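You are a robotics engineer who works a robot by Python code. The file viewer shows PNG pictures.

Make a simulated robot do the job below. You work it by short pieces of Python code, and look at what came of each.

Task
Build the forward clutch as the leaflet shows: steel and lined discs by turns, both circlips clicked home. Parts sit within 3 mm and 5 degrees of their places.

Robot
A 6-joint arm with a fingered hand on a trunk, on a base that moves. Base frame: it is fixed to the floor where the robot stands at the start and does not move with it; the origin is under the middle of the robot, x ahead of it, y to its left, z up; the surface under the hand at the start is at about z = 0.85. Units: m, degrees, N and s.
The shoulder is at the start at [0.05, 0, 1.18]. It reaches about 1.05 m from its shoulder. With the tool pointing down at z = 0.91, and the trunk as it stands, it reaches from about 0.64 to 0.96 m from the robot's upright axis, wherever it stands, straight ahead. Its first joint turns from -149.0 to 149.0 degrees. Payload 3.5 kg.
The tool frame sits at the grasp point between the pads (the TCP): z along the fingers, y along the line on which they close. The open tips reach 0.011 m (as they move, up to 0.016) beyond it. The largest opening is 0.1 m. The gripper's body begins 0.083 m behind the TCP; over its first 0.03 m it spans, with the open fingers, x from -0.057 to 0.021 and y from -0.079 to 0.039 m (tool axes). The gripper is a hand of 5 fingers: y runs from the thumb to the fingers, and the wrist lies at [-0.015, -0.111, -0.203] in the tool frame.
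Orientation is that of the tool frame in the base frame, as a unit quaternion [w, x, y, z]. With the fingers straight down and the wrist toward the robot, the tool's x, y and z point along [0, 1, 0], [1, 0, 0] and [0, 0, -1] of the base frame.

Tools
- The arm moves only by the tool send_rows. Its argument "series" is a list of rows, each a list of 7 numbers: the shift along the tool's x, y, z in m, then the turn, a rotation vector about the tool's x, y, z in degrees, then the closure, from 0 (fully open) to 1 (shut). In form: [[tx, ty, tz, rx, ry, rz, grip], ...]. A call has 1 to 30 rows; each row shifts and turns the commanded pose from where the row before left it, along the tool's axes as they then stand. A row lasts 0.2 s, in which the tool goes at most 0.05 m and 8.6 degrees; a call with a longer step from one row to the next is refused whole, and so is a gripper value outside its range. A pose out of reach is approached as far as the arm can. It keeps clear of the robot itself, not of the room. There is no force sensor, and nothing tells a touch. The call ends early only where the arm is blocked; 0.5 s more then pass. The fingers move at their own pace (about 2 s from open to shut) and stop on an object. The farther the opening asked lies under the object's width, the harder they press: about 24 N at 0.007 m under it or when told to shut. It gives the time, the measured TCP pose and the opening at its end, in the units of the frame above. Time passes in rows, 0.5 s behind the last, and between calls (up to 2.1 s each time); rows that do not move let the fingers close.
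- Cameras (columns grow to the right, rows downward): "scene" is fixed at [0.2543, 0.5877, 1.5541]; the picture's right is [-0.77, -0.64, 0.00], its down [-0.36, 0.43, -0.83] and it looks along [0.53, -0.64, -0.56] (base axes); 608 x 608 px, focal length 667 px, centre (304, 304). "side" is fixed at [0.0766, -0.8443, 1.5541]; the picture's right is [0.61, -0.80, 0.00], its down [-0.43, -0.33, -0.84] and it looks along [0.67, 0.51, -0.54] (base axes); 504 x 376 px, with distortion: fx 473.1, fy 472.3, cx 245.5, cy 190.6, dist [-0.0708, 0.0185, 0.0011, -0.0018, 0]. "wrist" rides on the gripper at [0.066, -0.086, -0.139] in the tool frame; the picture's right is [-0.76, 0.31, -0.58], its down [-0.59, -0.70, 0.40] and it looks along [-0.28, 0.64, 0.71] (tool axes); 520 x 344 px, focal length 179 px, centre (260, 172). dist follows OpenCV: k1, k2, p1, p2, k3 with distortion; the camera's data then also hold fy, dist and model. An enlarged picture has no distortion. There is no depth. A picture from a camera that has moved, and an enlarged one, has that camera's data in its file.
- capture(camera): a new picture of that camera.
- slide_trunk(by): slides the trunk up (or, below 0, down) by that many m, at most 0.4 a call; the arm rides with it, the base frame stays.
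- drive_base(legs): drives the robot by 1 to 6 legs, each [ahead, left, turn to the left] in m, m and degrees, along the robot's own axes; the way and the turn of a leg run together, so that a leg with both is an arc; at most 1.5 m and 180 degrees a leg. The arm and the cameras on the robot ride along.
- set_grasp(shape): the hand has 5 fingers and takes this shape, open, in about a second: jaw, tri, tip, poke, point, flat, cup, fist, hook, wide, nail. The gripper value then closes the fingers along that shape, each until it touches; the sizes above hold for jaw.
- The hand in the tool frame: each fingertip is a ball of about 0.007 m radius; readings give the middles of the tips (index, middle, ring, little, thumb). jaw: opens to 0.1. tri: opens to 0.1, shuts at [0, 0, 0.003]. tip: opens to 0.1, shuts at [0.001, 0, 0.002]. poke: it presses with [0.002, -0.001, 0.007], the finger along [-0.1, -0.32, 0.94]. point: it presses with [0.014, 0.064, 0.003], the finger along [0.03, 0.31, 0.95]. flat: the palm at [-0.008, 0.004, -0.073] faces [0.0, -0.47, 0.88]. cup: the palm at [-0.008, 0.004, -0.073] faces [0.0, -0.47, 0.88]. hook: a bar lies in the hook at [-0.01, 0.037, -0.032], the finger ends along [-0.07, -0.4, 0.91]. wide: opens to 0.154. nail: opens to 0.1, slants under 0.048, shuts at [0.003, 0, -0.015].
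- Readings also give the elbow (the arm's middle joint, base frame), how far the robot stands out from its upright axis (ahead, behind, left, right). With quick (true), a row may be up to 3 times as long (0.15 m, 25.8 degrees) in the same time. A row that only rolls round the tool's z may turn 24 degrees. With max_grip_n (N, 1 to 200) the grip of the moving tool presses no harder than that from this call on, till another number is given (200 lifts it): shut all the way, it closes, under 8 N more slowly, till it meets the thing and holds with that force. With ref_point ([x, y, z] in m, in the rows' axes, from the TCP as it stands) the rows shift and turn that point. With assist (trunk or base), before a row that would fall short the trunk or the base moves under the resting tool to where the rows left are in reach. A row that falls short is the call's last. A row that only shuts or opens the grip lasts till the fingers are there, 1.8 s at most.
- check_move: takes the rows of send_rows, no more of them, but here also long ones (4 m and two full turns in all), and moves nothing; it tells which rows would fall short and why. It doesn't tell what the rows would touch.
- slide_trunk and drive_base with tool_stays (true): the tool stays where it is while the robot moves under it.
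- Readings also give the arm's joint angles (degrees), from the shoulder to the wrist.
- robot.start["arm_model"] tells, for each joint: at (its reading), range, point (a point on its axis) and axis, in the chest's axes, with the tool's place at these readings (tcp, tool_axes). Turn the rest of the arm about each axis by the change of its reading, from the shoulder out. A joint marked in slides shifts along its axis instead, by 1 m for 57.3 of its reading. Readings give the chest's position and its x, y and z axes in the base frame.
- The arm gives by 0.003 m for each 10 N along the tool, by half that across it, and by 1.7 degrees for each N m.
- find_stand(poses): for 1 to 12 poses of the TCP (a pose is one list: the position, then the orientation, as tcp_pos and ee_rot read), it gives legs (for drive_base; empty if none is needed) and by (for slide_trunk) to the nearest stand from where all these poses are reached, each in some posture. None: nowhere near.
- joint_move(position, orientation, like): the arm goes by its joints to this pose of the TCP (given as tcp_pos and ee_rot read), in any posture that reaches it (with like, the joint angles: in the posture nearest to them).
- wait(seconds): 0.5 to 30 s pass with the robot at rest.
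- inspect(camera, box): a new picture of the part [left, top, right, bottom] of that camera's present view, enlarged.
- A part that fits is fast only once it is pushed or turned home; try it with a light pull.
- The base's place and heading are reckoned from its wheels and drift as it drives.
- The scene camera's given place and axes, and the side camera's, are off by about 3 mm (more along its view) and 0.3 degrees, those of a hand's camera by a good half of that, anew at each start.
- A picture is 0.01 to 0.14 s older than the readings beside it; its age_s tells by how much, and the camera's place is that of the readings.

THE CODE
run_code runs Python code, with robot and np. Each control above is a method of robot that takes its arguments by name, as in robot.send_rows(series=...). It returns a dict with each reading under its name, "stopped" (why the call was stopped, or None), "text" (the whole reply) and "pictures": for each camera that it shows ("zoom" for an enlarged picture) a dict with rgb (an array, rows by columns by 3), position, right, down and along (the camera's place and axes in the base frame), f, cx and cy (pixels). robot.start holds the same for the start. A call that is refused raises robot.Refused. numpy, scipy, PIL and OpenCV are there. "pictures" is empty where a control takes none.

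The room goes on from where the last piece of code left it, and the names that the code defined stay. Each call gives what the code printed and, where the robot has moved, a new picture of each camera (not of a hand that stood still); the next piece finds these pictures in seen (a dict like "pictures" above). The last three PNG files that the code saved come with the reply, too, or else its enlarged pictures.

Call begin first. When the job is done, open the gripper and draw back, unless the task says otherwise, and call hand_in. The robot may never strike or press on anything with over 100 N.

Request:
begin()

```text
The code runs in /workdir/runs/start0.
t: 0.0
tcp_pos: [0.6834, -0.2931, 1.1669]
ee_rot: [0.001, 0.707, 0.707, 0.0]
finger_gap: 0.0995
shape: jaw
fingertips: [[0.0065, 0.0549, -0.0001], [-0.0106, 0.0569, 0.0048], [-0.0283, 0.0572, 0.0002], [-0.043, 0.0523, -0.0214], [0.0003, -0.0576, 0.0027]]
joint angles: [30.7, 107.4, 0.0, 8.9, 18.5, -75.2, -30.2]
elbow: [0.4911, -0.2569, 1.341]
trunk travel left (down, up): [-0.675, 0.035]
robot x, y, heading: [-0.001, -0.0005, 0.3]
stands out: [0.754, 0.31, 0.31, 0.359]
chest position: [0.0002, 0.0005, 1.179]
chest axes: [[1.0, 0.0, -0.0007], [0.0, 1.0, 0.0001], [0.0007, -0.0001, 1.0]]
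at 0 s; pictures: scene, wrist, side
```

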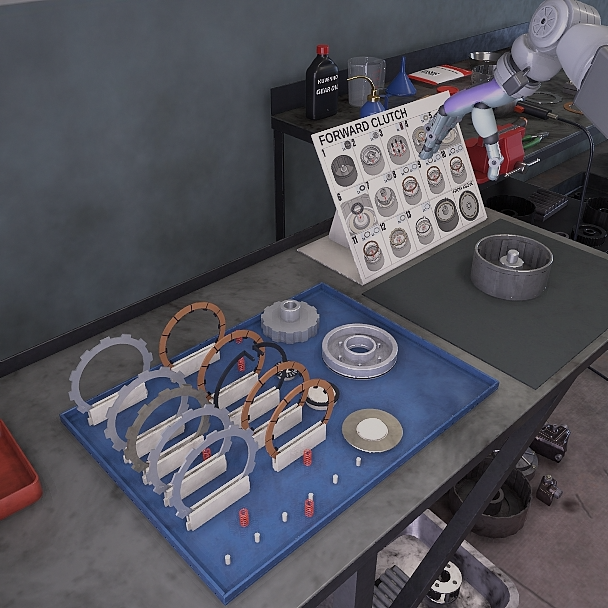

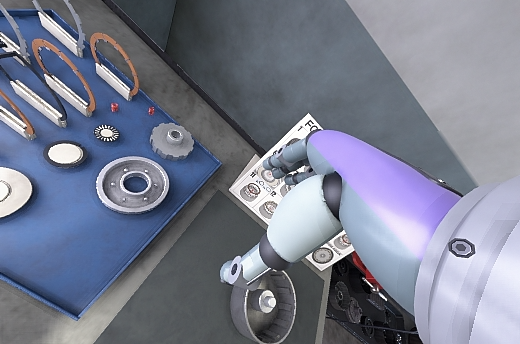

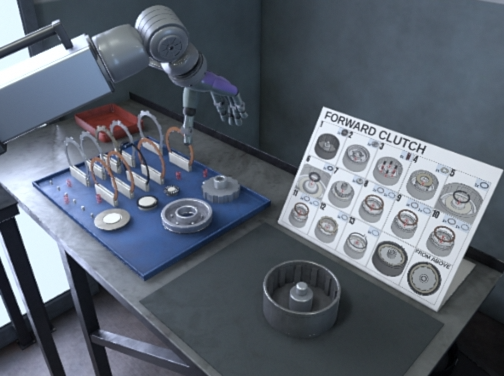

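```python
print(robot.start.keys())
print(robot.start['arm_model'])
print(robot.start['text'])
from PIL import Image
import cv2
r=robot.inspect(camera='side', box=[270,95,490,320])
z=r['pictures']['zoom']; print(z['rgb'].shape, {k:v for k,v in z.items() if k!='rgb'})
Image.fromarray(z['rgb']).save('leaf.png')
```

```text
dict_keys(['stopped', 'text', 't', 'tcp_pos', 'ee_rot', 'finger_gap', 'shape', 'fingertips', 'joint angles', 'elbow', 'trunk travel left (down, up)', 'robot x, y, heading', 'stands out', 'chest position', 'chest axes', 'pictures', 'arm_model'])
{'at': [30.65, 107.44, 0.0, 8.86, 18.49, -75.24, -30.19], 'range': [[-147.0, 147.0], [38.0, 138.0], [0.0, 0.0], [0.0, 19.0], [-164.0, 164.0], [-115.0, 115.0], [-172.0, 172.0]], 'point': [[0.0493, 0.0001, -0.1296], [0.0492, 0.0001, 0.0004], [0.3446, -0.175, 0.1084], [0.4879, -0.26, 0.1609], [0.4879, -0.26, 0.1609], [0.5699, -0.3086, 0.1909], [0.6091, -0.3086, 0.139]], 'axis': [[0.0007, -0.0001, -1.0], [-0.5098, -0.8603, -0.0003], [0.0, 0.0, 0.0], [0.8205, -0.4864, 0.3002], [0.8205, -0.4864, 0.3002], [-0.4015, -0.8643, -0.3029], [0.6024, -0.0002, -0.7982]], 'slides': [False, False, False, True, False, False, False], 'tcp': [0.6813, -0.2937, -0.012], 'tool_axes': [[0.0002, 1.0, -0.0001], [1.0, -0.0002, 0.0007], [0.0007, -0.0001, -1.0]]}
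t: 0.0
tcp_pos: [0.6834, -0.2931, 1.1669]
ee_rot: [0.001, 0.707, 0.707, 0.0]
finger_gap: 0.0995
shape: jaw
fingertips: [[0.0065, 0.0549, -0.0001], [-0.0106, 0.0569, 0.0048], [-0.0283, 0.0572, 0.0002], [-0.043, 0.0523, -0.0214], [0.0003, -0.0576, 0.0027]]
joint angles: [30.7, 107.4, 0.0, 8.9, 18.5, -75.2, -30.2]
elbow: [0.4911, -0.2569, 1.341]
trunk travel left (down, up): [-0.675, 0.035]
robot x, y, heading: [-0.001, -0.0005, 0.3]
stands out: [0.754, 0.31, 0.31, 0.359]
chest position: [0.0002, 0.0005, 1.179]
chest axes: [[1.0, 0.0, -0.0007], [0.0, 1.0, 0.0001], [0.0007, -0.0001, 1.0]]
(376, 504, 3) {'position': array([ 0.0766, -0.8443,  1.5541]), 'right': array([ 0.6062, -0.7953,  0.    ]), 'down': array([-0.4321, -0.3294, -0.8395]), 'along': array([ 0.6677,  0.5089, -0.5433]), 'f': 771.4, 'cx': 62.7, 'cy': 160.0, 'age_s': 0.058}
at 0 s; pictures: leaf.png
```

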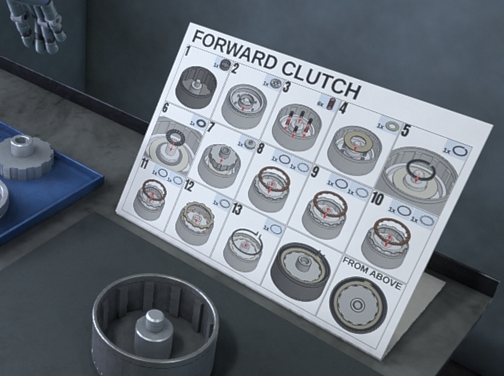

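```python
def zoom(cam, box, name=None, scale=1):
    r=robot.inspect(camera=cam, box=[int(b) for b in box])
    z=r['pictures']['zoom']
    if name:
        im=Image.fromarray(z['rgb'])
        if scale!=1: im=im.resize((int(im.width*scale),int(im.height*scale)),Image.LANCZOS)
        im.save(name)
    return z
zoom('side',[305,120,389,183],'a.png',2)
zoom('side',[370,138,454,201],'b.png',2)
zoom('side',[405,160,489,223],'c.png',2)
```

```text
at 0 s; pictures: a.png, b.png, c.png
```

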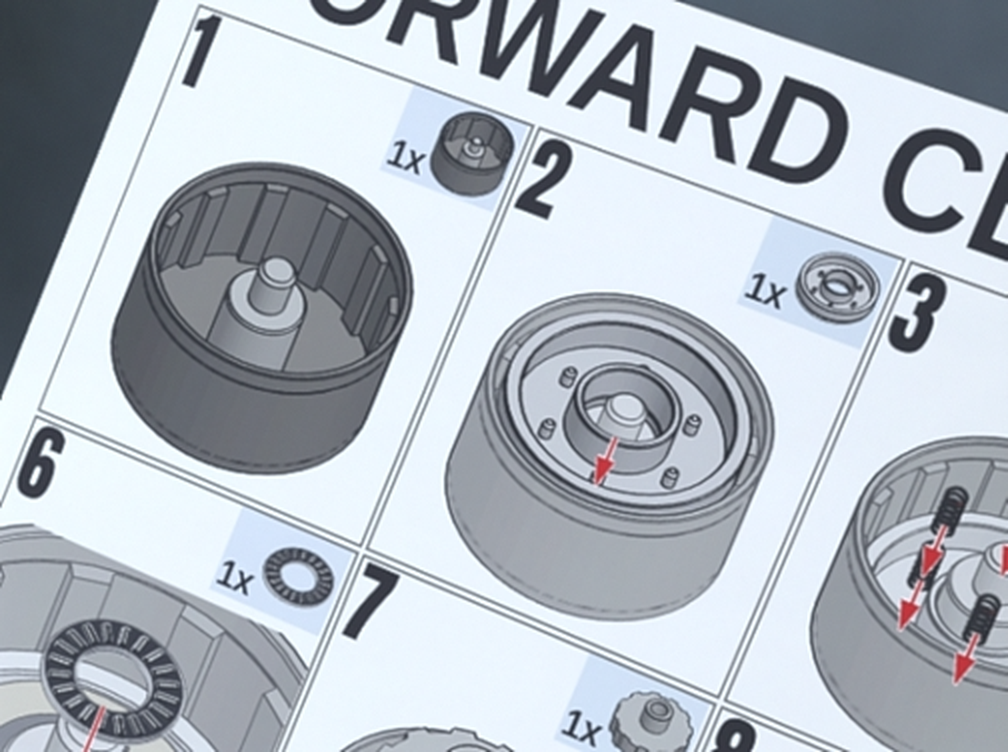

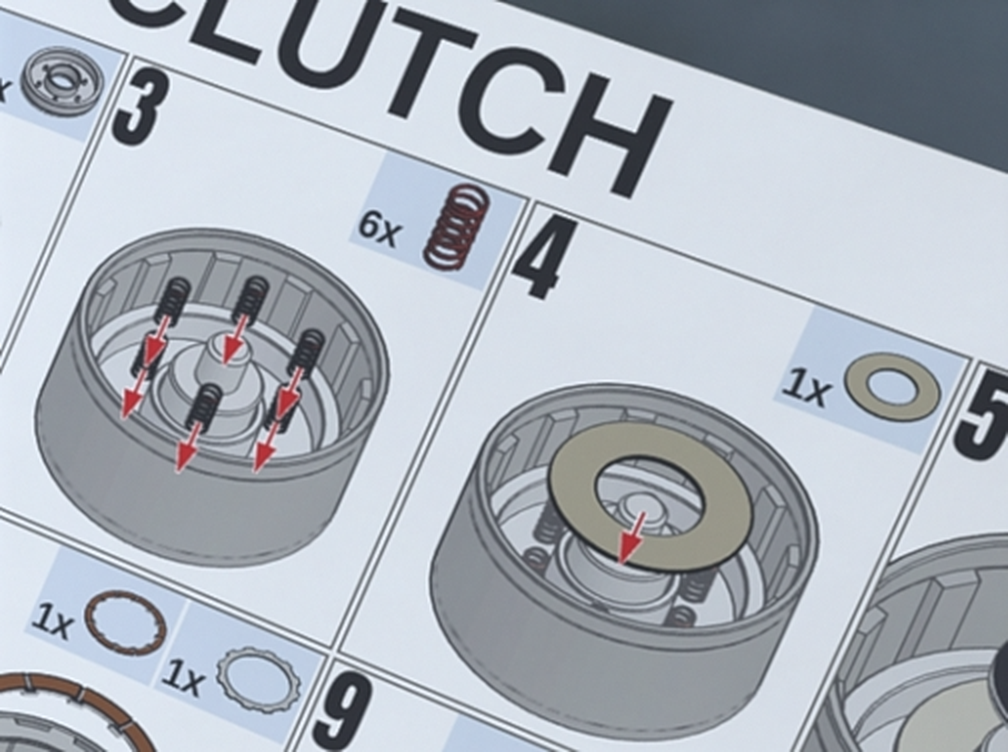

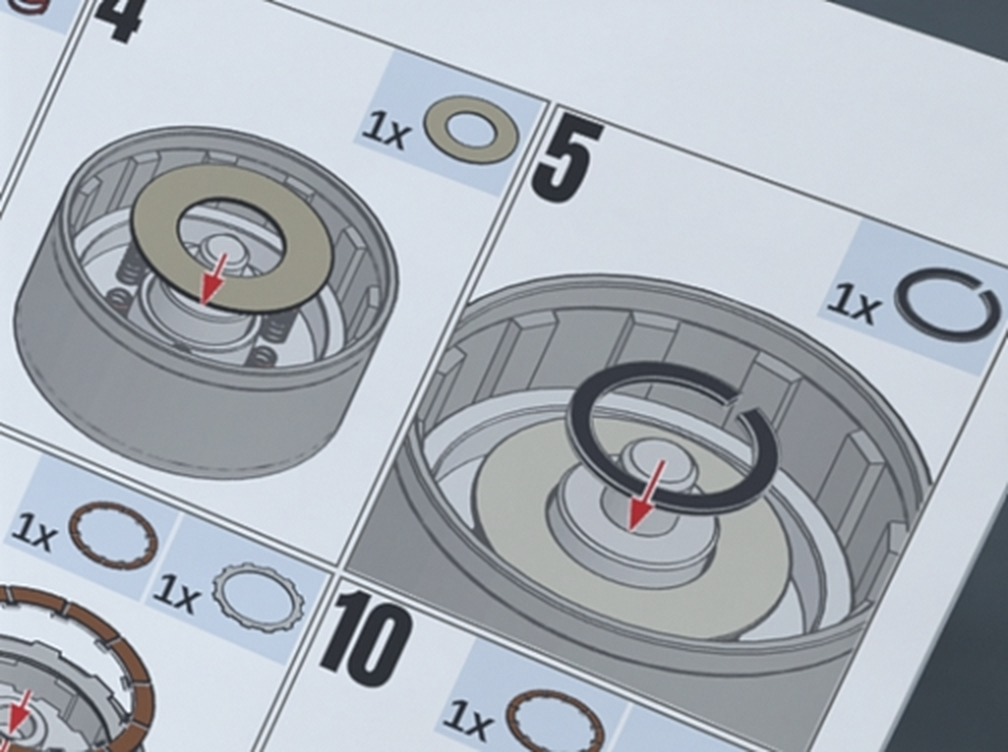

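```python
zoom('side',[290,152,374,215],'a.png',2)
zoom('side',[345,172,429,235],'b.png',2)
zoom('side',[400,200,484,263],'c.png',2)
```

```text
at 0 s; pictures: a.png, b.png, c.png
```

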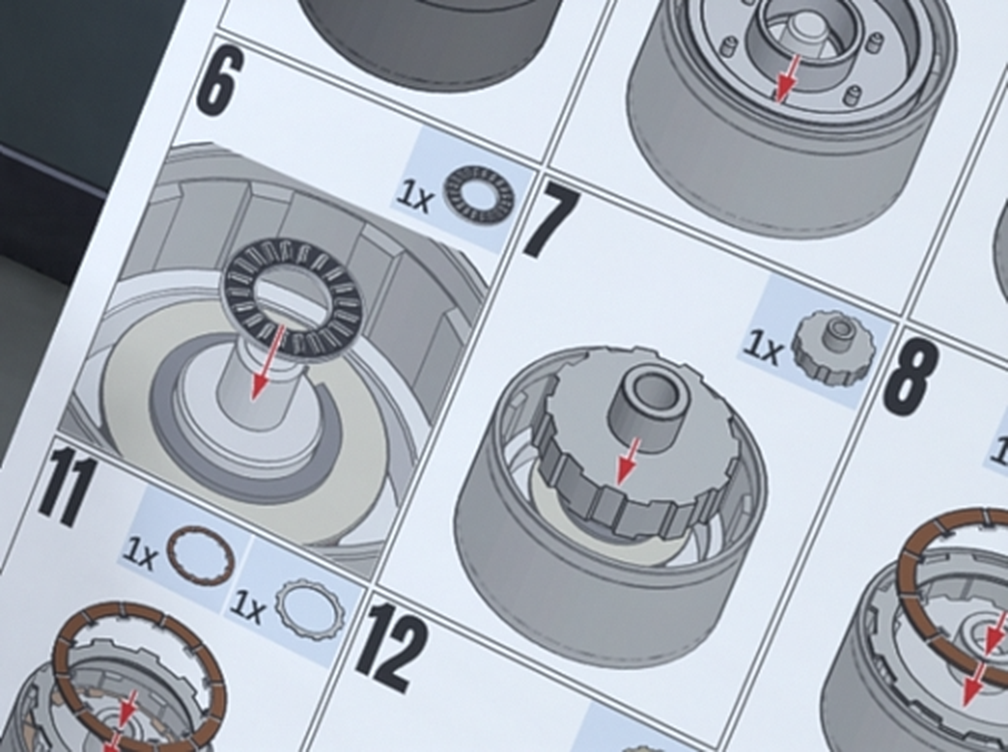

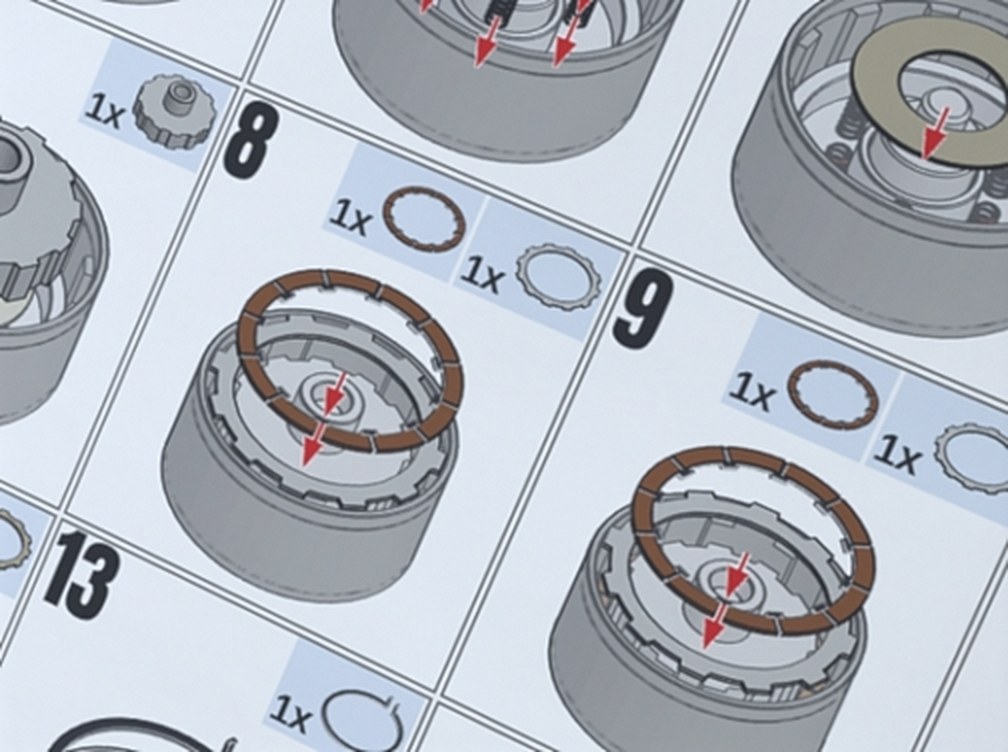

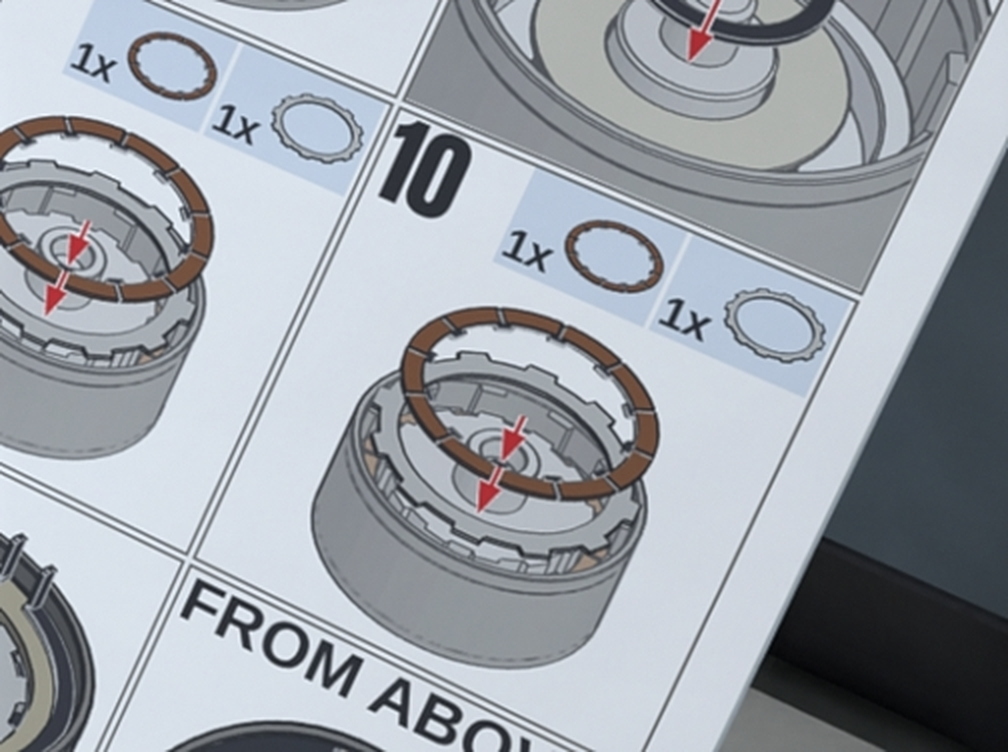

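```python
zoom('side',[275,188,359,251],'a.png',2)
zoom('side',[335,215,419,278],'b.png',2)
zoom('side',[375,240,459,303],'c.png',2)
```

```text
at 0 s; pictures: a.png, b.png, c.png
```

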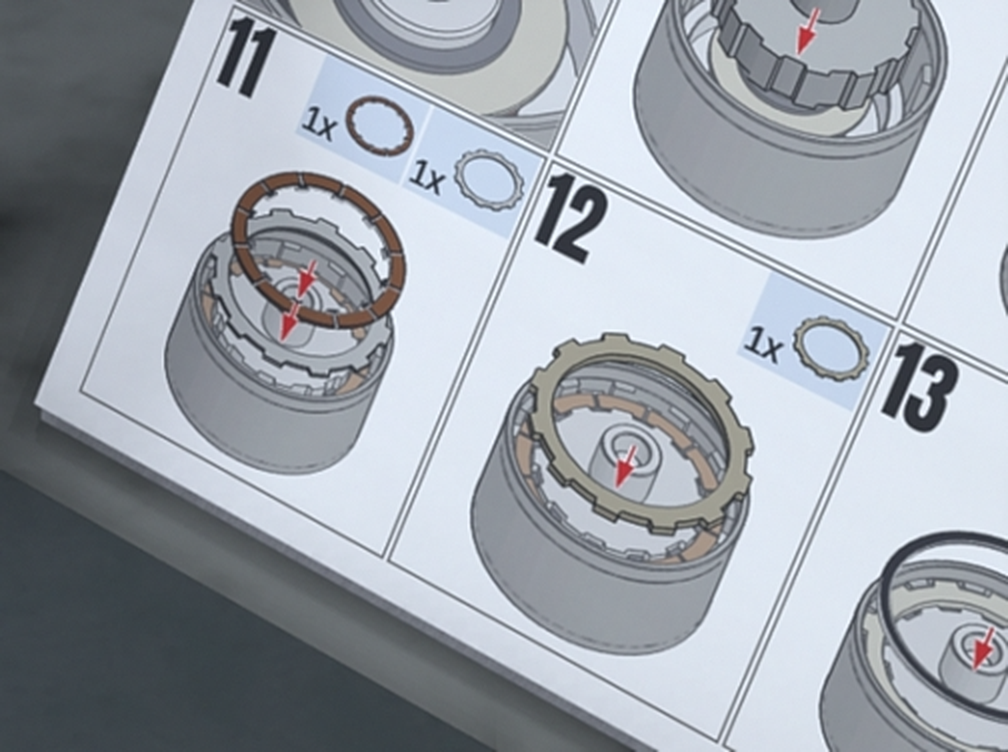

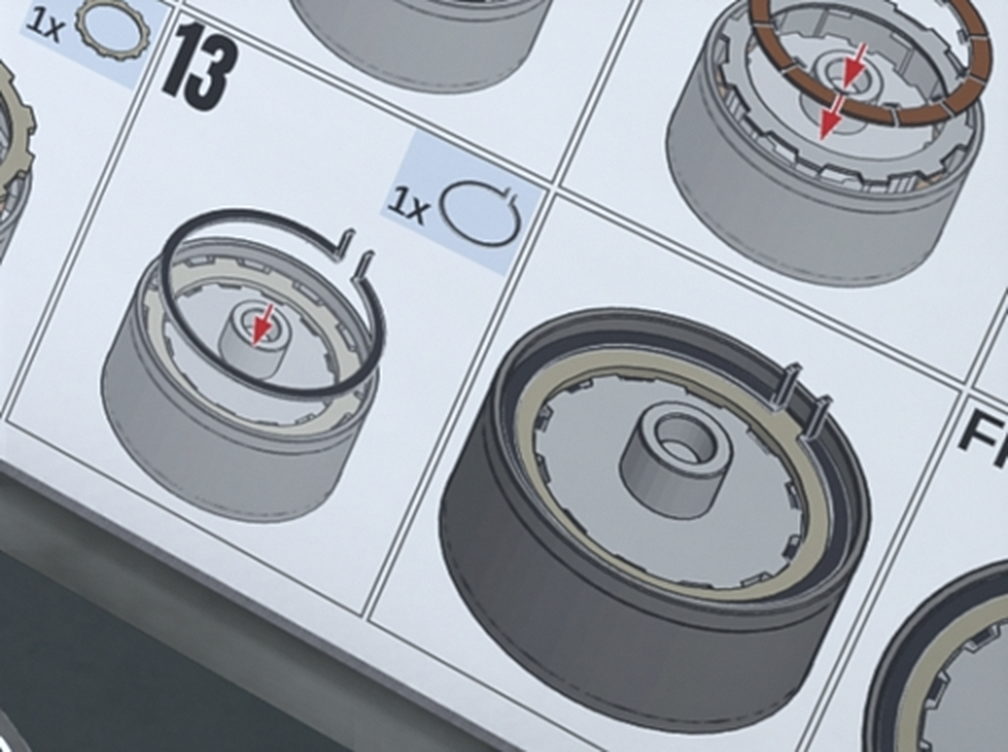

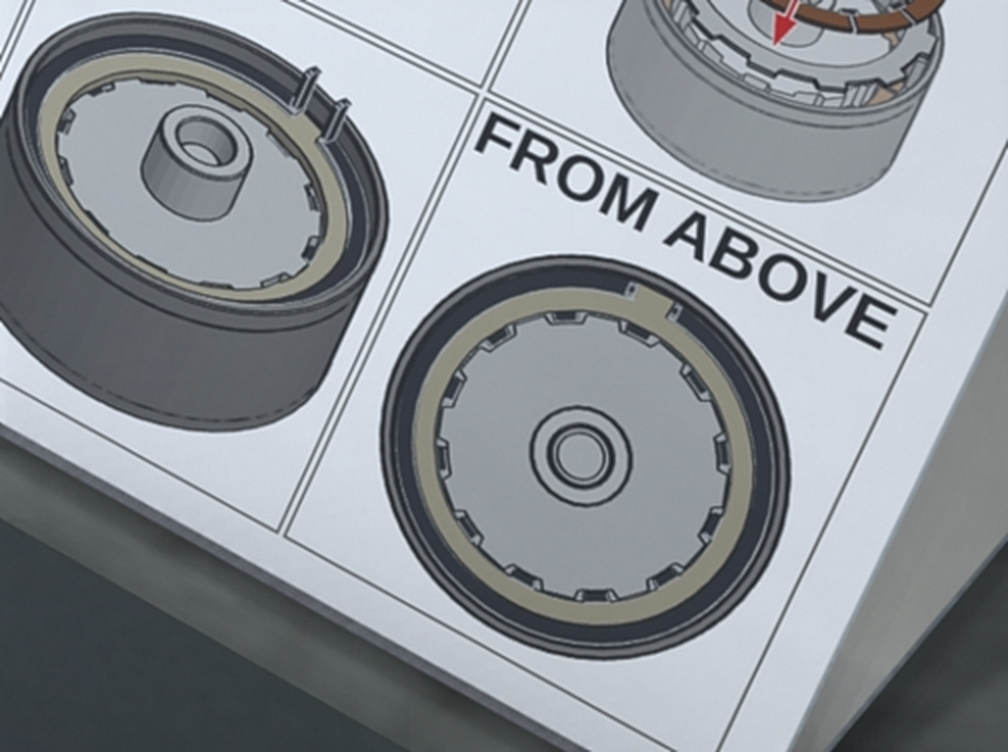

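```python
zoom('scene',[55,290,285,520],'a.png',1.7)
zoom('scene',[240,280,420,460],'b.png',1.7)
zoom('scene',[190,400,390,600],'c.png',1.7)
```

```text
at 0 s; pictures: a.png, b.png, c.png
```

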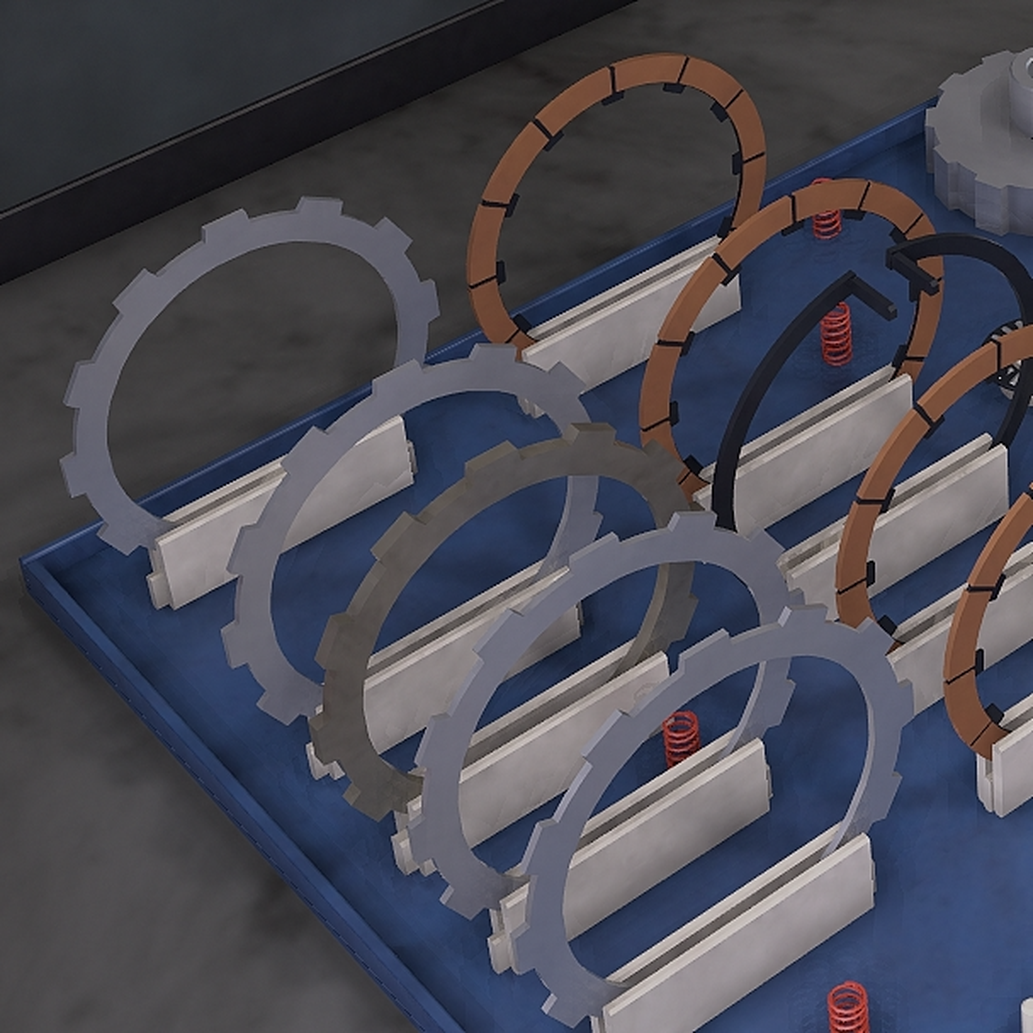

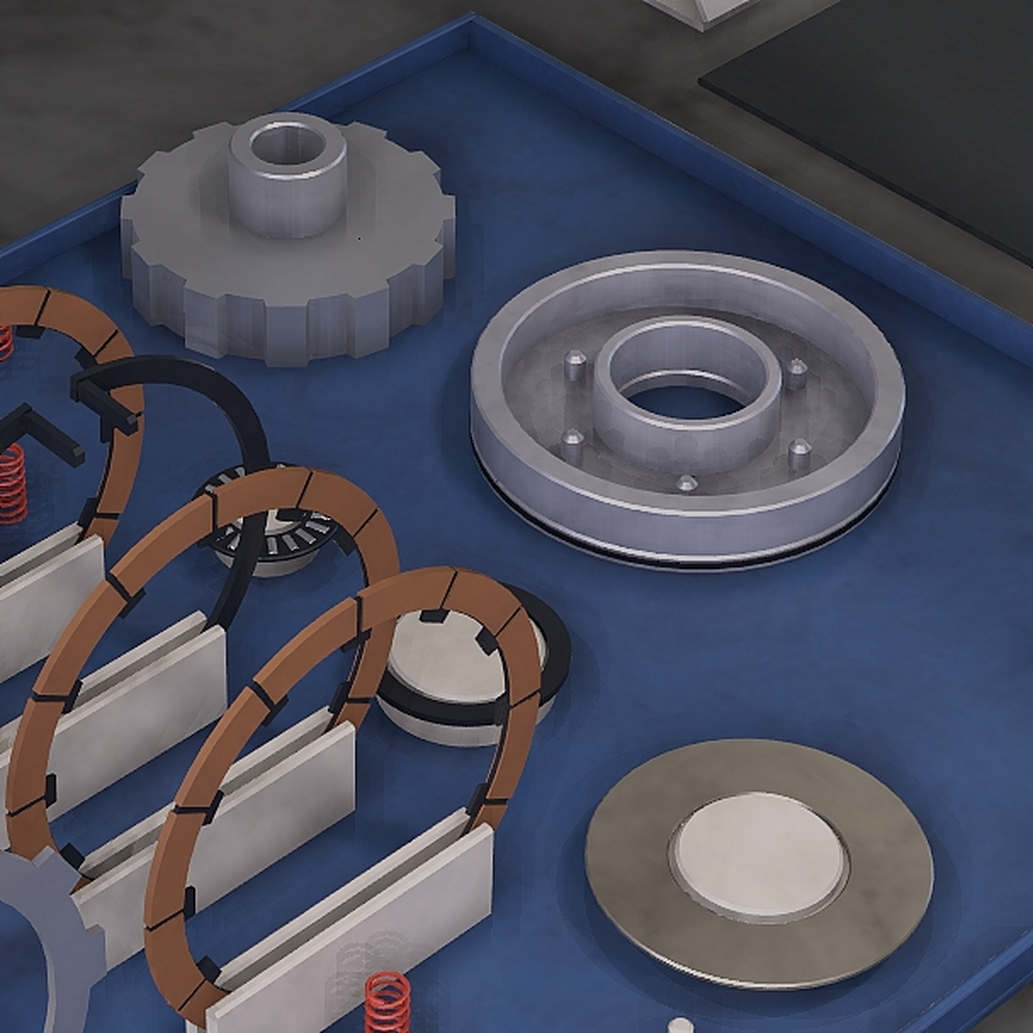

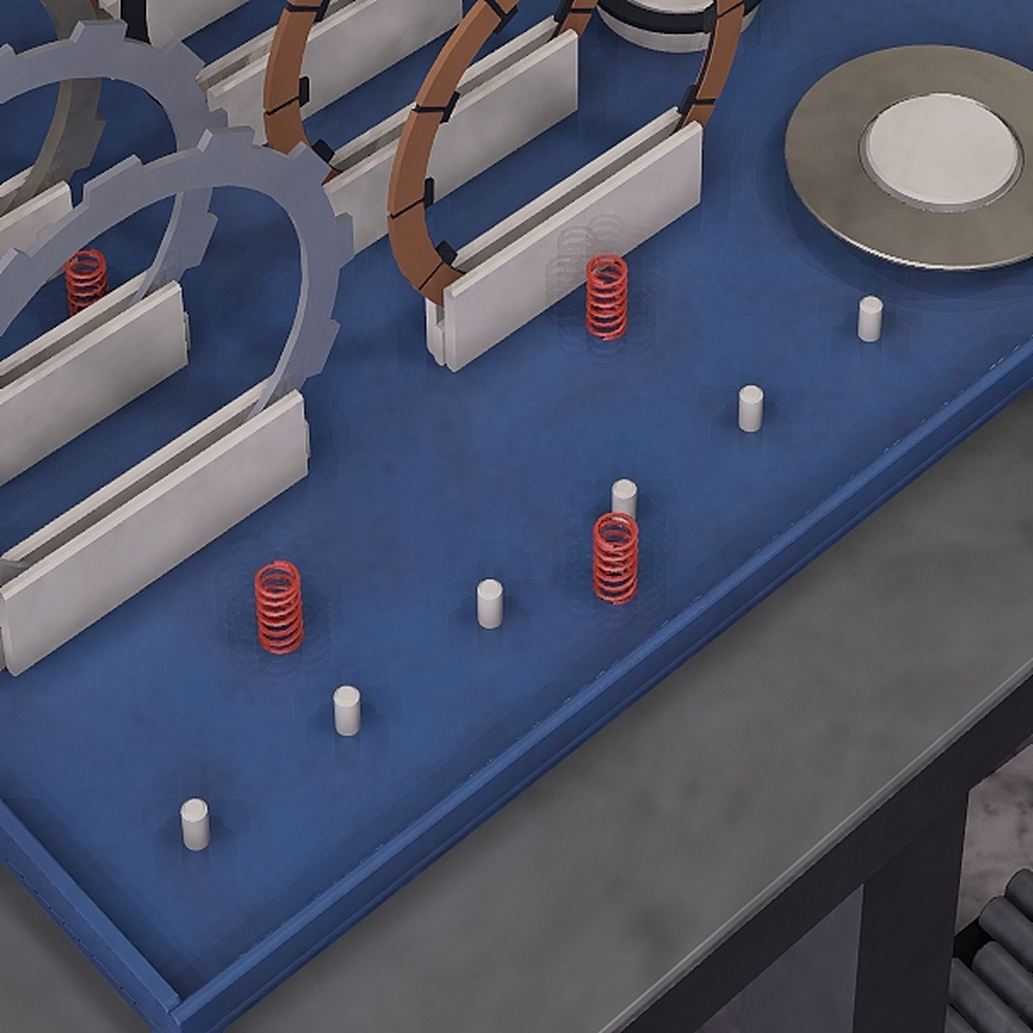

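```python
zoom('side',[25,100,185,220],'a.png',2)
zoom('side',[85,130,275,272],'b.png',2)
zoom('side',[245,250,365,340],'c.png',2)
```

```text
at 0 s; pictures: a.png, b.png, c.png
```

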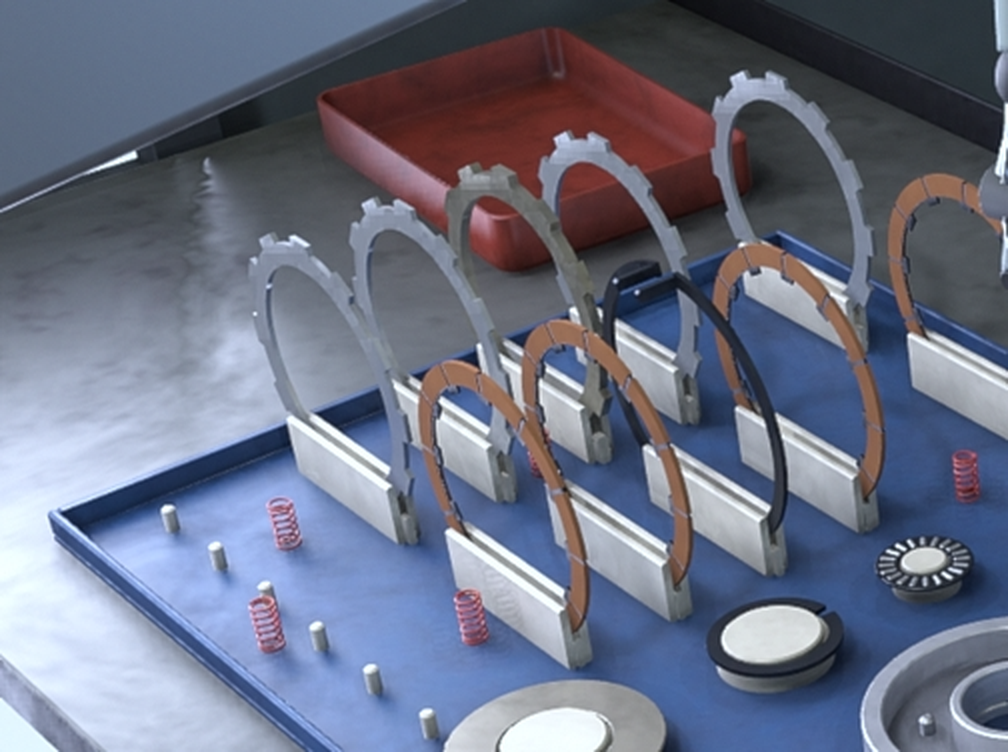

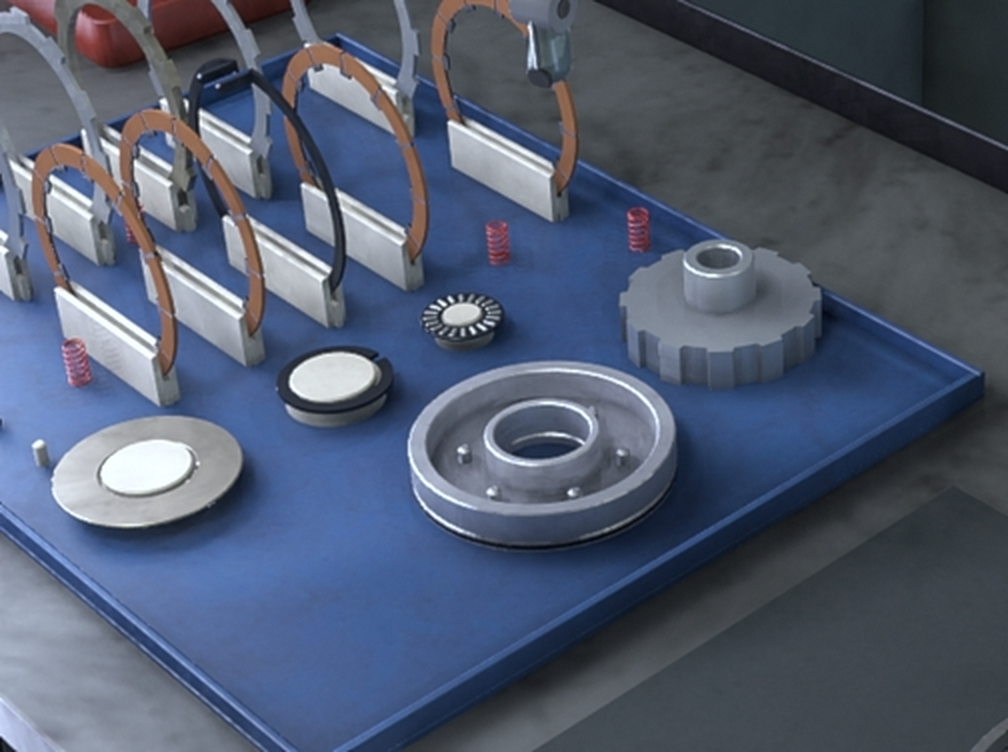

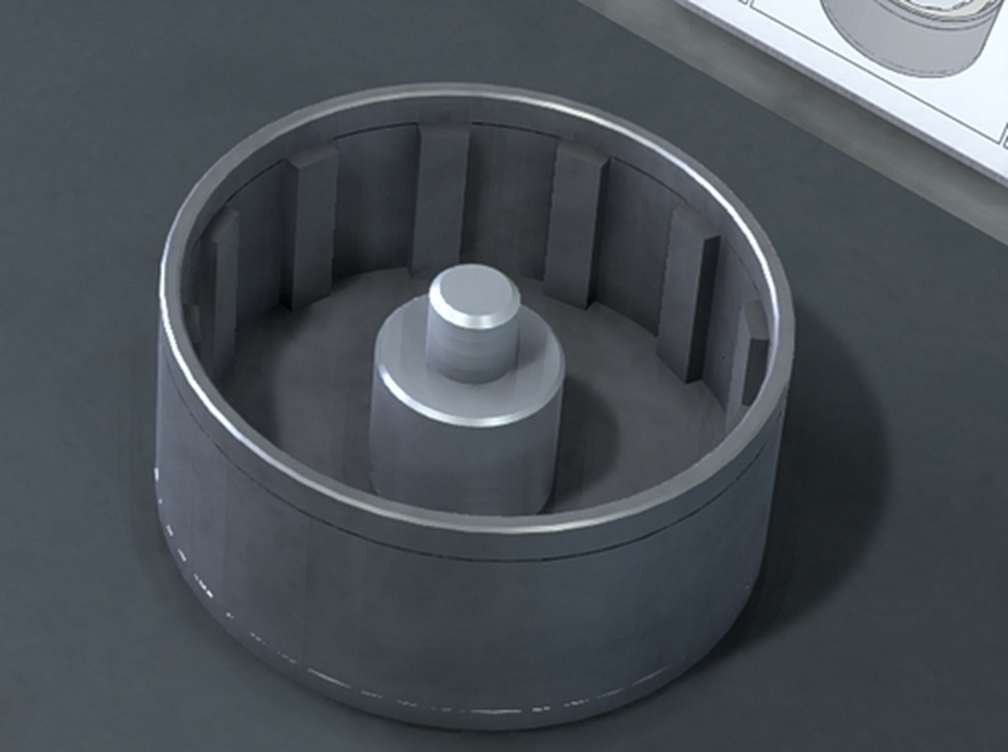

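```python
import time, pickle, os
from scipy.spatial.transform import Rotation as Rot
from scipy.optimize import least_squares
np.set_printoptions(precision=4, suppress=True, linewidth=150)
for k,p in robot.start['pictures'].items(): print(k,{a:b for a,b in p.items() if a!='rgb'})
def ray(p,u,v):
    d=p['along']+p['right']*(u-p['cx'])/p['f']+p['down']*(v-p['cy'])/p.get('fy',p['f'])
    return np.array(p['position']), d/np.linalg.norm(d)
def proj(p,P):
    P=np.atleast_2d(P)-p['position']
    z=P@p['along']
    return np.stack([p['cx']+p['f']*(P@p['right'])/z, p['cy']+p.get('fy',p['f'])*(P@p['down'])/z],-1)
def onz(p,u,v,z):
    o,d=ray(p,u,v); return o+d*(z-o[2])/d[2]
def tri(rays):
    A=np.zeros((3,3));b=np.zeros(3)
    for o,d in rays:
        M=np.eye(3)-np.outer(d,d);A+=M;b+=M@o
    P=np.linalg.solve(A,b)
    return P,[float(np.linalg.norm(np.cross(P-o,d))) for o,d in rays]
Z={}
Z['drum_scene']=zoom('scene',[461,218,563,320],'a.png',1.7)
Z['drum_side']=zoom('side',[245,250,365,340])
print(os.listdir('.'))
print([m for m in dir(robot) if not m.startswith('_')])
```

```text
scene {'position': array([0.2543, 0.5877, 1.5541]), 'right': array([-0.7693, -0.6389,  0.    ]), 'down': array([-0.3596,  0.4329, -0.8266]), 'along': array([ 0.5281, -0.6359, -0.5628]), 'f': 666.8, 'cx': 304.0, 'cy': 304.0, 'age_s': 0.061}
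wrist {'position': array([ 0.5976, -0.2293,  1.3055]), 'right': array([ 0.3084, -0.7565,  0.5768]), 'down': array([-0.7036, -0.5895, -0.3968]), 'along': array([ 0.6402, -0.2834, -0.714 ]), 'f': 179.4, 'cx': 260.0, 'cy': 172.0, 'age_s': 0.032}
side {'position': array([ 0.0766, -0.8443,  1.5541]), 'right': array([ 0.6062, -0.7953,  0.    ]), 'down': array([-0.4321, -0.3294, -0.8395]), 'along': array([ 0.6677,  0.5089, -0.5433]), 'f': 473.1, 'cx': 245.5, 'cy': 190.6, 'fy': 472.3, 'dist': array([-0.0708,  0.0185,  0.0011, -0.0018,  0.    ]), 'model': 'radial', 'age_s': 0.058}
['now.json', '.link', 'leaf.png', '.new', 'a.png', '.mark', 'c.png', '.shown', 'printed.txt', 'pics', 'b.png']
['Refused', 'start']
at 0 s; pictures: a.png
```

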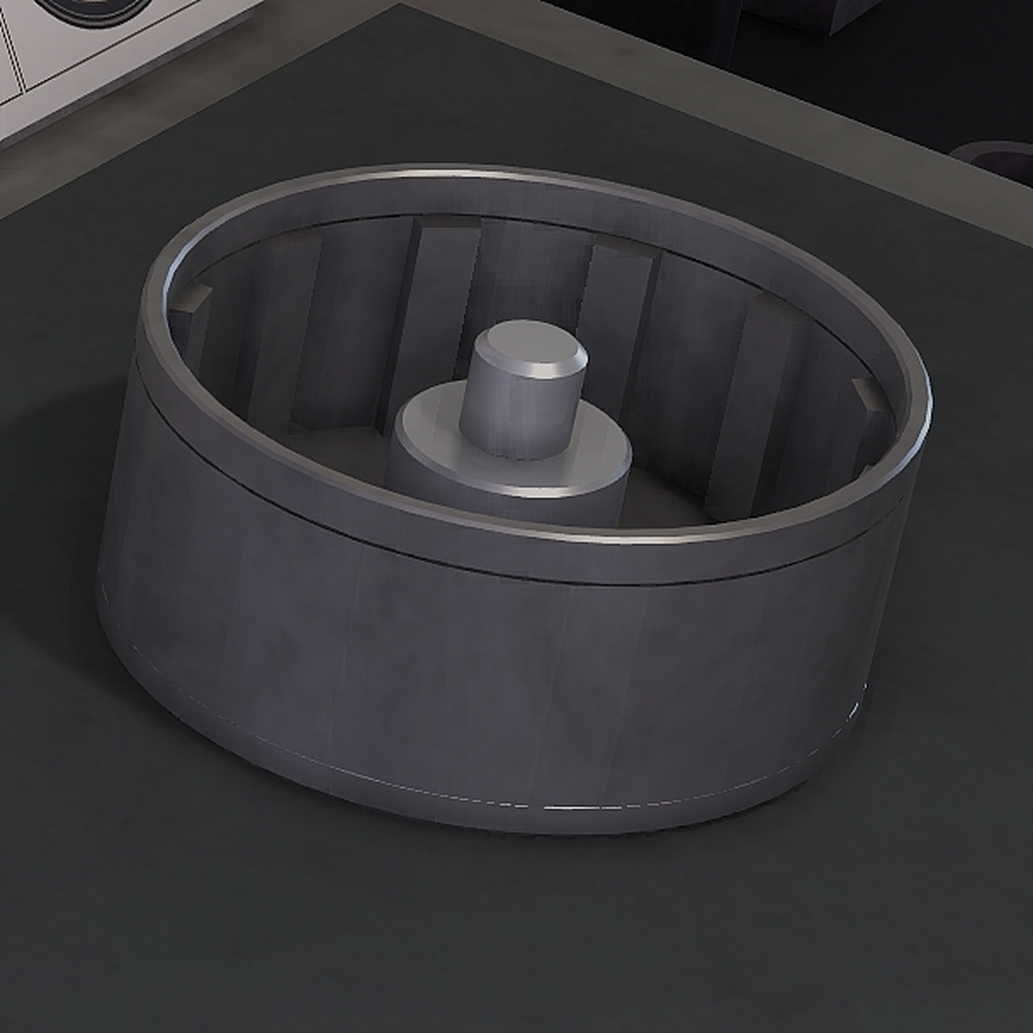

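```python
s1=1033/608
def R2(key,u,v,s): return ray(Z[key],u/s,v/s)
print('shaft top',tri([R2('drum_scene',532,342,s1),R2('drum_side',475,290,2)]))
Z['t_scene']=zoom('scene',[240,280,420,460])
Z['t_side']=zoom('side',[85,130,275,272])
Z['r_scene']=zoom('scene',[55,290,285,520])
Z['r_side']=zoom('side',[25,100,185,220])
Z['s_scene']=zoom('scene',[190,400,390,600])
for n,a,b in [('hub top',(288,145),(718,257)),('piston collar',(687,372),(541,431)),('retainer',(758,853),(147,466)),('circlip post',(467,648),(334,375)),('bearing',(270,510),(461,315))]:
    print(n,tri([R2('t_scene',*a,s1),R2('t_side',*b,2)]))
for n,a,b in [('spr1 top',(277,575),(281,506)),('spr2 top',(615,527),(263,605)),('spr3 top',(606,267),(469,597)),('spr1 bot',(281,642),(288,541)),('spr2 bot',(615,591),(270,645)),('spr3 bot',(606,329),(473,637)),('peg',(194,806),(168,509))]:
    print(n,tri([R2('s_scene',*a,s1),R2('r_side',*b,2)]))
for n,a,b in [('spr4 top',(836,310),(497,227)),('spr5 top',(825,186),(638,213))]:
    print(n,tri([R2('r_scene',*a,s1),R2('t_side',*b,2)]))
for n,a,b in [('steel5 top',(228,222),(770,82)),('steel1 top',(703,645),(297,245))]:
    print(n,tri([R2('r_scene',*a,s1),R2('r_side',*b,2)]))
Image.fromarray(Z['drum_side']['rgb']).save('a.png')
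```

```text
shaft top (array([ 0.6608, -0.5327,  0.9147]), [0.0023371303703703925, 0.0023371303703704363])
hub top (array([ 0.8901, -0.1388,  0.896 ]), [0.0015703289279406752, 0.001570328927940892])
piston collar (array([ 0.7465, -0.149 ,  0.8735]), [0.0016153339388226518, 0.0016153339388227188])
retainer (array([ 0.6242, -0.0106,  0.8631]), [0.0014218300881290993, 0.0014218300881291793])
circlip post (array([ 0.7291, -0.0243,  0.8632]), [0.0019856571018591223, 0.0019856571018594224])
bearing (array([ 0.8076, -0.0344,  0.8625]), [0.0016116436825568258, 0.001611643682556678])
spr1 top (array([0.6601, 0.2177, 0.8704]), [0.00047358634847728974, 0.0004735863484769682])
spr2 top (array([0.6065, 0.1544, 0.8709]), [0.0008808855149927217, 0.0008808855149927835])
spr3 top (array([0.6628, 0.0897, 0.871 ]), [0.0010988891754544193, 0.0010988891754541296])
spr1 bot (array([0.6593, 0.2199, 0.8501]), [0.002027974512038853, 0.0020279745120387843])
spr2 bot (array([0.6055, 0.156 , 0.8497]), [0.0014442609647609904, 0.0014442609647612888])
spr3 bot (array([0.6616, 0.0914, 0.85  ]), [0.0015141196933835665, 0.001514119693383707])
peg (array([0.6358, 0.2713, 0.8605]), [0.0006986282684634137, 0.0006986282684635592])
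spr4 top (array([0.8736, 0.0026, 0.8712]), [0.00100211441835492, 0.0010021144183546852])
spr5 top (array([ 0.9294, -0.0487,  0.8716]), [0.00140108554392852, 0.0014010855439284457])
steel5 top (array([0.9461, 0.1908, 0.9838]), [0.0010608370941367967, 0.001060837094136829])
steel1 top (array([0.6993, 0.2226, 0.9835]), [0.00038548643288182467, 0.00038548643288173896])
at 0 s; pictures: a.png
```

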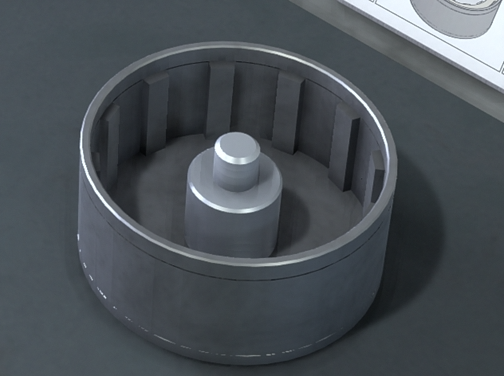

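```python
AM=robot.start['arm_model']
def q2R(q): return Rot.from_quat([q[1],q[2],q[3],q[0]]).as_matrix()
def R2q(R):
    q=Rot.from_matrix(R).as_quat(); return [float(q[3]),float(q[0]),float(q[1]),float(q[2])]
def rv(v): return Rot.from_rotvec(np.radians(np.array(v,float))).as_matrix()
def Rz(a): return rv([0,0,a])
def Rx(a): return rv([a,0,0])
def Ry(a): return rv([0,a,0])
RD=np.array([[0,1,0],[1,0,0],[0,0,-1.]]).T
def fk(q,chest=np.array([0,0,1.179])):
    R=np.eye(3);t=np.zeros(3);pts=[]
    for i in range(7):
        ax=np.array(AM['axis'][i]);pt=np.array(AM['point'][i]);d=q[i]-AM['at'][i]
        pts.append(R@pt+t+chest)
        if np.linalg.norm(ax)<.5: continue
        ax=ax/np.linalg.norm(ax)
        if AM['slides'][i]: t=t+R@ax*d/57.3
        else:
            Ri=rv(ax*d); t=t+R@(pt-Ri@pt); R=R@Ri
    return R@np.array(AM['tcp'])+t+chest, R@np.array(AM['tool_axes']).T, pts
IDX=[0,1,3,4,5,6]
LO=np.array([AM['range'][i][0] for i in IDX]);HI=np.array([AM['range'][i][1] for i in IDX])
def ik(p,R,q0=None,chest=np.array([0,0,1.179])):
    q0=np.array(q0 if q0 is not None else S['joint angles'],float)
    def full(x):
        q=np.zeros(7);q[IDX]=x;return q
    def f(x):
        pp,RR,_=fk(full(x),chest); return np.r_[(pp-p)*100,Rot.from_matrix(RR@R.T).as_rotvec()*10]
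    s=least_squares(f,np.clip(q0[IDX],LO+1e-3,HI-1e-3),bounds=(LO,HI))
    return full(s.x),float(np.linalg.norm(s.fun))
S=dict(robot.start)
class C: pass
C.p=np.array([0.6834,-0.2931,1.1669]);C.R=RD.copy();C.g=0.0
def upd(r,quiet=False):
    S.update({k:v for k,v in r.items() if k!='pictures'})
    if not quiet or r.get('stopped'):
        p,R=pose()
        print('t',S['t'],'p',p,'err mm',np.round((p-C.p)*1000,1),'rot err',np.round(Rot.from_matrix(R@C.R.T).as_rotvec(degrees=True),2),'gap',S['finger_gap'],'q',S['joint angles'],'STOP '+str(r['stopped']) if r.get('stopped') else '')
    return r
def pose(): return np.array(S['tcp_pos']),q2R(S['ee_rot'])
def mkrows(p0,R0,way,step,astep):
    rows=[];p=p0.copy();R=R0.copy();poses=[]
    for (p1,R1,g) in way:
        w=Rot.from_matrix(R.T@R1).as_rotvec()
        n=int(max(1,np.ceil(np.linalg.norm(p1-p)/step-1e-6),np.ceil(np.degrees(np.linalg.norm(w))/astep-1e-6)))
        pa,Ra=p.copy(),R.copy()
        for i in range(1,n+1):
            pn=pa+(p1-pa)*i/n;Rn=Ra@Rot.from_rotvec(w*i/n).as_matrix()
            rows.append([float(x) for x in np.r_[R.T@(pn-p),Rot.from_matrix(R.T@Rn).as_rotvec(degrees=True),g]])
            p,R=pn,Rn;poses.append((p,R,g))
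    return rows,poses
def path(way,step=0.03,astep=6,quiet=False,**kw):
    rows,poses=mkrows(C.p,C.R,way,step,astep)
    for i in range(0,len(rows),30):
        r=robot.send_rows(series=rows[i:i+30],**kw)
        C.p,C.R,C.g=poses[min(i+29,len(rows)-1)]
        upd(r,quiet or i+30<len(rows))
        if r.get('stopped'):
            print(r['text']); raise RuntimeError('stopped')
    return r
def go(p=None,R=None,g=None,step=0.03,astep=6,quiet=False,**kw):
    return path([(np.array(p,float) if p is not None else C.p, R if R is not None else C.R, C.g if g is None else g)],step,astep,quiet,**kw)
def rel(d,**kw): return go(C.p+np.array(d,float),**kw)
r=go([0.68,-0.33,1.10]); print(r['text']); print(r['pictures'].keys())
for i in range(3):
    upd(robot.wait(seconds=0.5)); print(fk(S['joint angles'],np.array(S['chest position']))[0], S['ee_rot'],S['chest position'],S['robot x, y, heading'])
```

```text
t 1.8 p [ 0.6774 -0.3309  1.1007] err mm [-2.6 -0.9  0.7] rot err [-0.08  0.08  0.  ] gap 0.0995 q [33.8, 101.3, 0.0, 8.8, 20.8, -70.5, -35.4] 
t: 1.8
tcp_pos: [0.6774, -0.3309, 1.1007]
ee_rot: [0.0, 0.707, 0.707, -0.001]
finger_gap: 0.0995
shape: jaw
fingertips: [[0.0065, 0.0549, -0.0001], [-0.0106, 0.0569, 0.0048], [-0.0283, 0.0572, 0.0002], [-0.043, 0.0523, -0.0214], [0.0003, -0.0576, 0.0027]]
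joint angles: [33.8, 101.3, 0.0, 8.8, 20.8, -70.5, -35.4]
elbow: [0.4871, -0.2922, 1.2866]
joints allow a turn about the tool's z of: [140.0, -30.0]
trunk travel left (down, up): [-0.675, 0.035]
robot x, y, heading: [-0.001, -0.0005, 0.3]
stands out: [0.749, 0.31, 0.31, 0.398]
chest position: [0.0002, 0.0004, 1.179]
chest axes: [[1.0, 0.0, -0.0007], [0.0, 1.0, 0.0002], [0.0007, -0.0002, 1.0]]
dict_keys([])
t 2.3 p [ 0.6774 -0.3309  1.1007] err mm [-2.6 -0.9  0.7] rot err [-0.08  0.08  0.  ] gap 0.0995 q [33.8, 101.3, 0.0, 8.8, 20.8, -70.5, -35.4] 
[ 0.6769 -0.3302  1.1009] [0.0, 0.707, 0.707, -0.001] [0.0002, 0.0004, 1.179] [-0.001, -0.0005, 0.3]
t 2.8 p [ 0.6774 -0.3309  1.1007] err mm [-2.6 -0.9  0.7] rot err [-0.08  0.08  0.  ] gap 0.0995 q [33.8, 101.3, 0.0, 8.8, 20.8, -70.5, -35.4] 
[ 0.6769 -0.3302  1.1009] [0.0, 0.707, 0.707, -0.001] [0.0002, 0.0004, 1.179] [-0.001, -0.0005, 0.3]
t 3.3 p [ 0.6774 -0.3309  1.1007] err mm [-2.6 -0.9  0.7] rot err [-0.08  0.08  0.  ] gap 0.0995 q [33.8, 101.3, 0.0, 8.8, 20.8, -70.5, -35.4] 
[ 0.6769 -0.3302  1.1009] [0.0, 0.707, 0.707, -0.001] [0.0002, 0.0004, 1.179] [-0.001, -0.0005, 0.3]
at 3 s; pictures: scene, wrist, side
```

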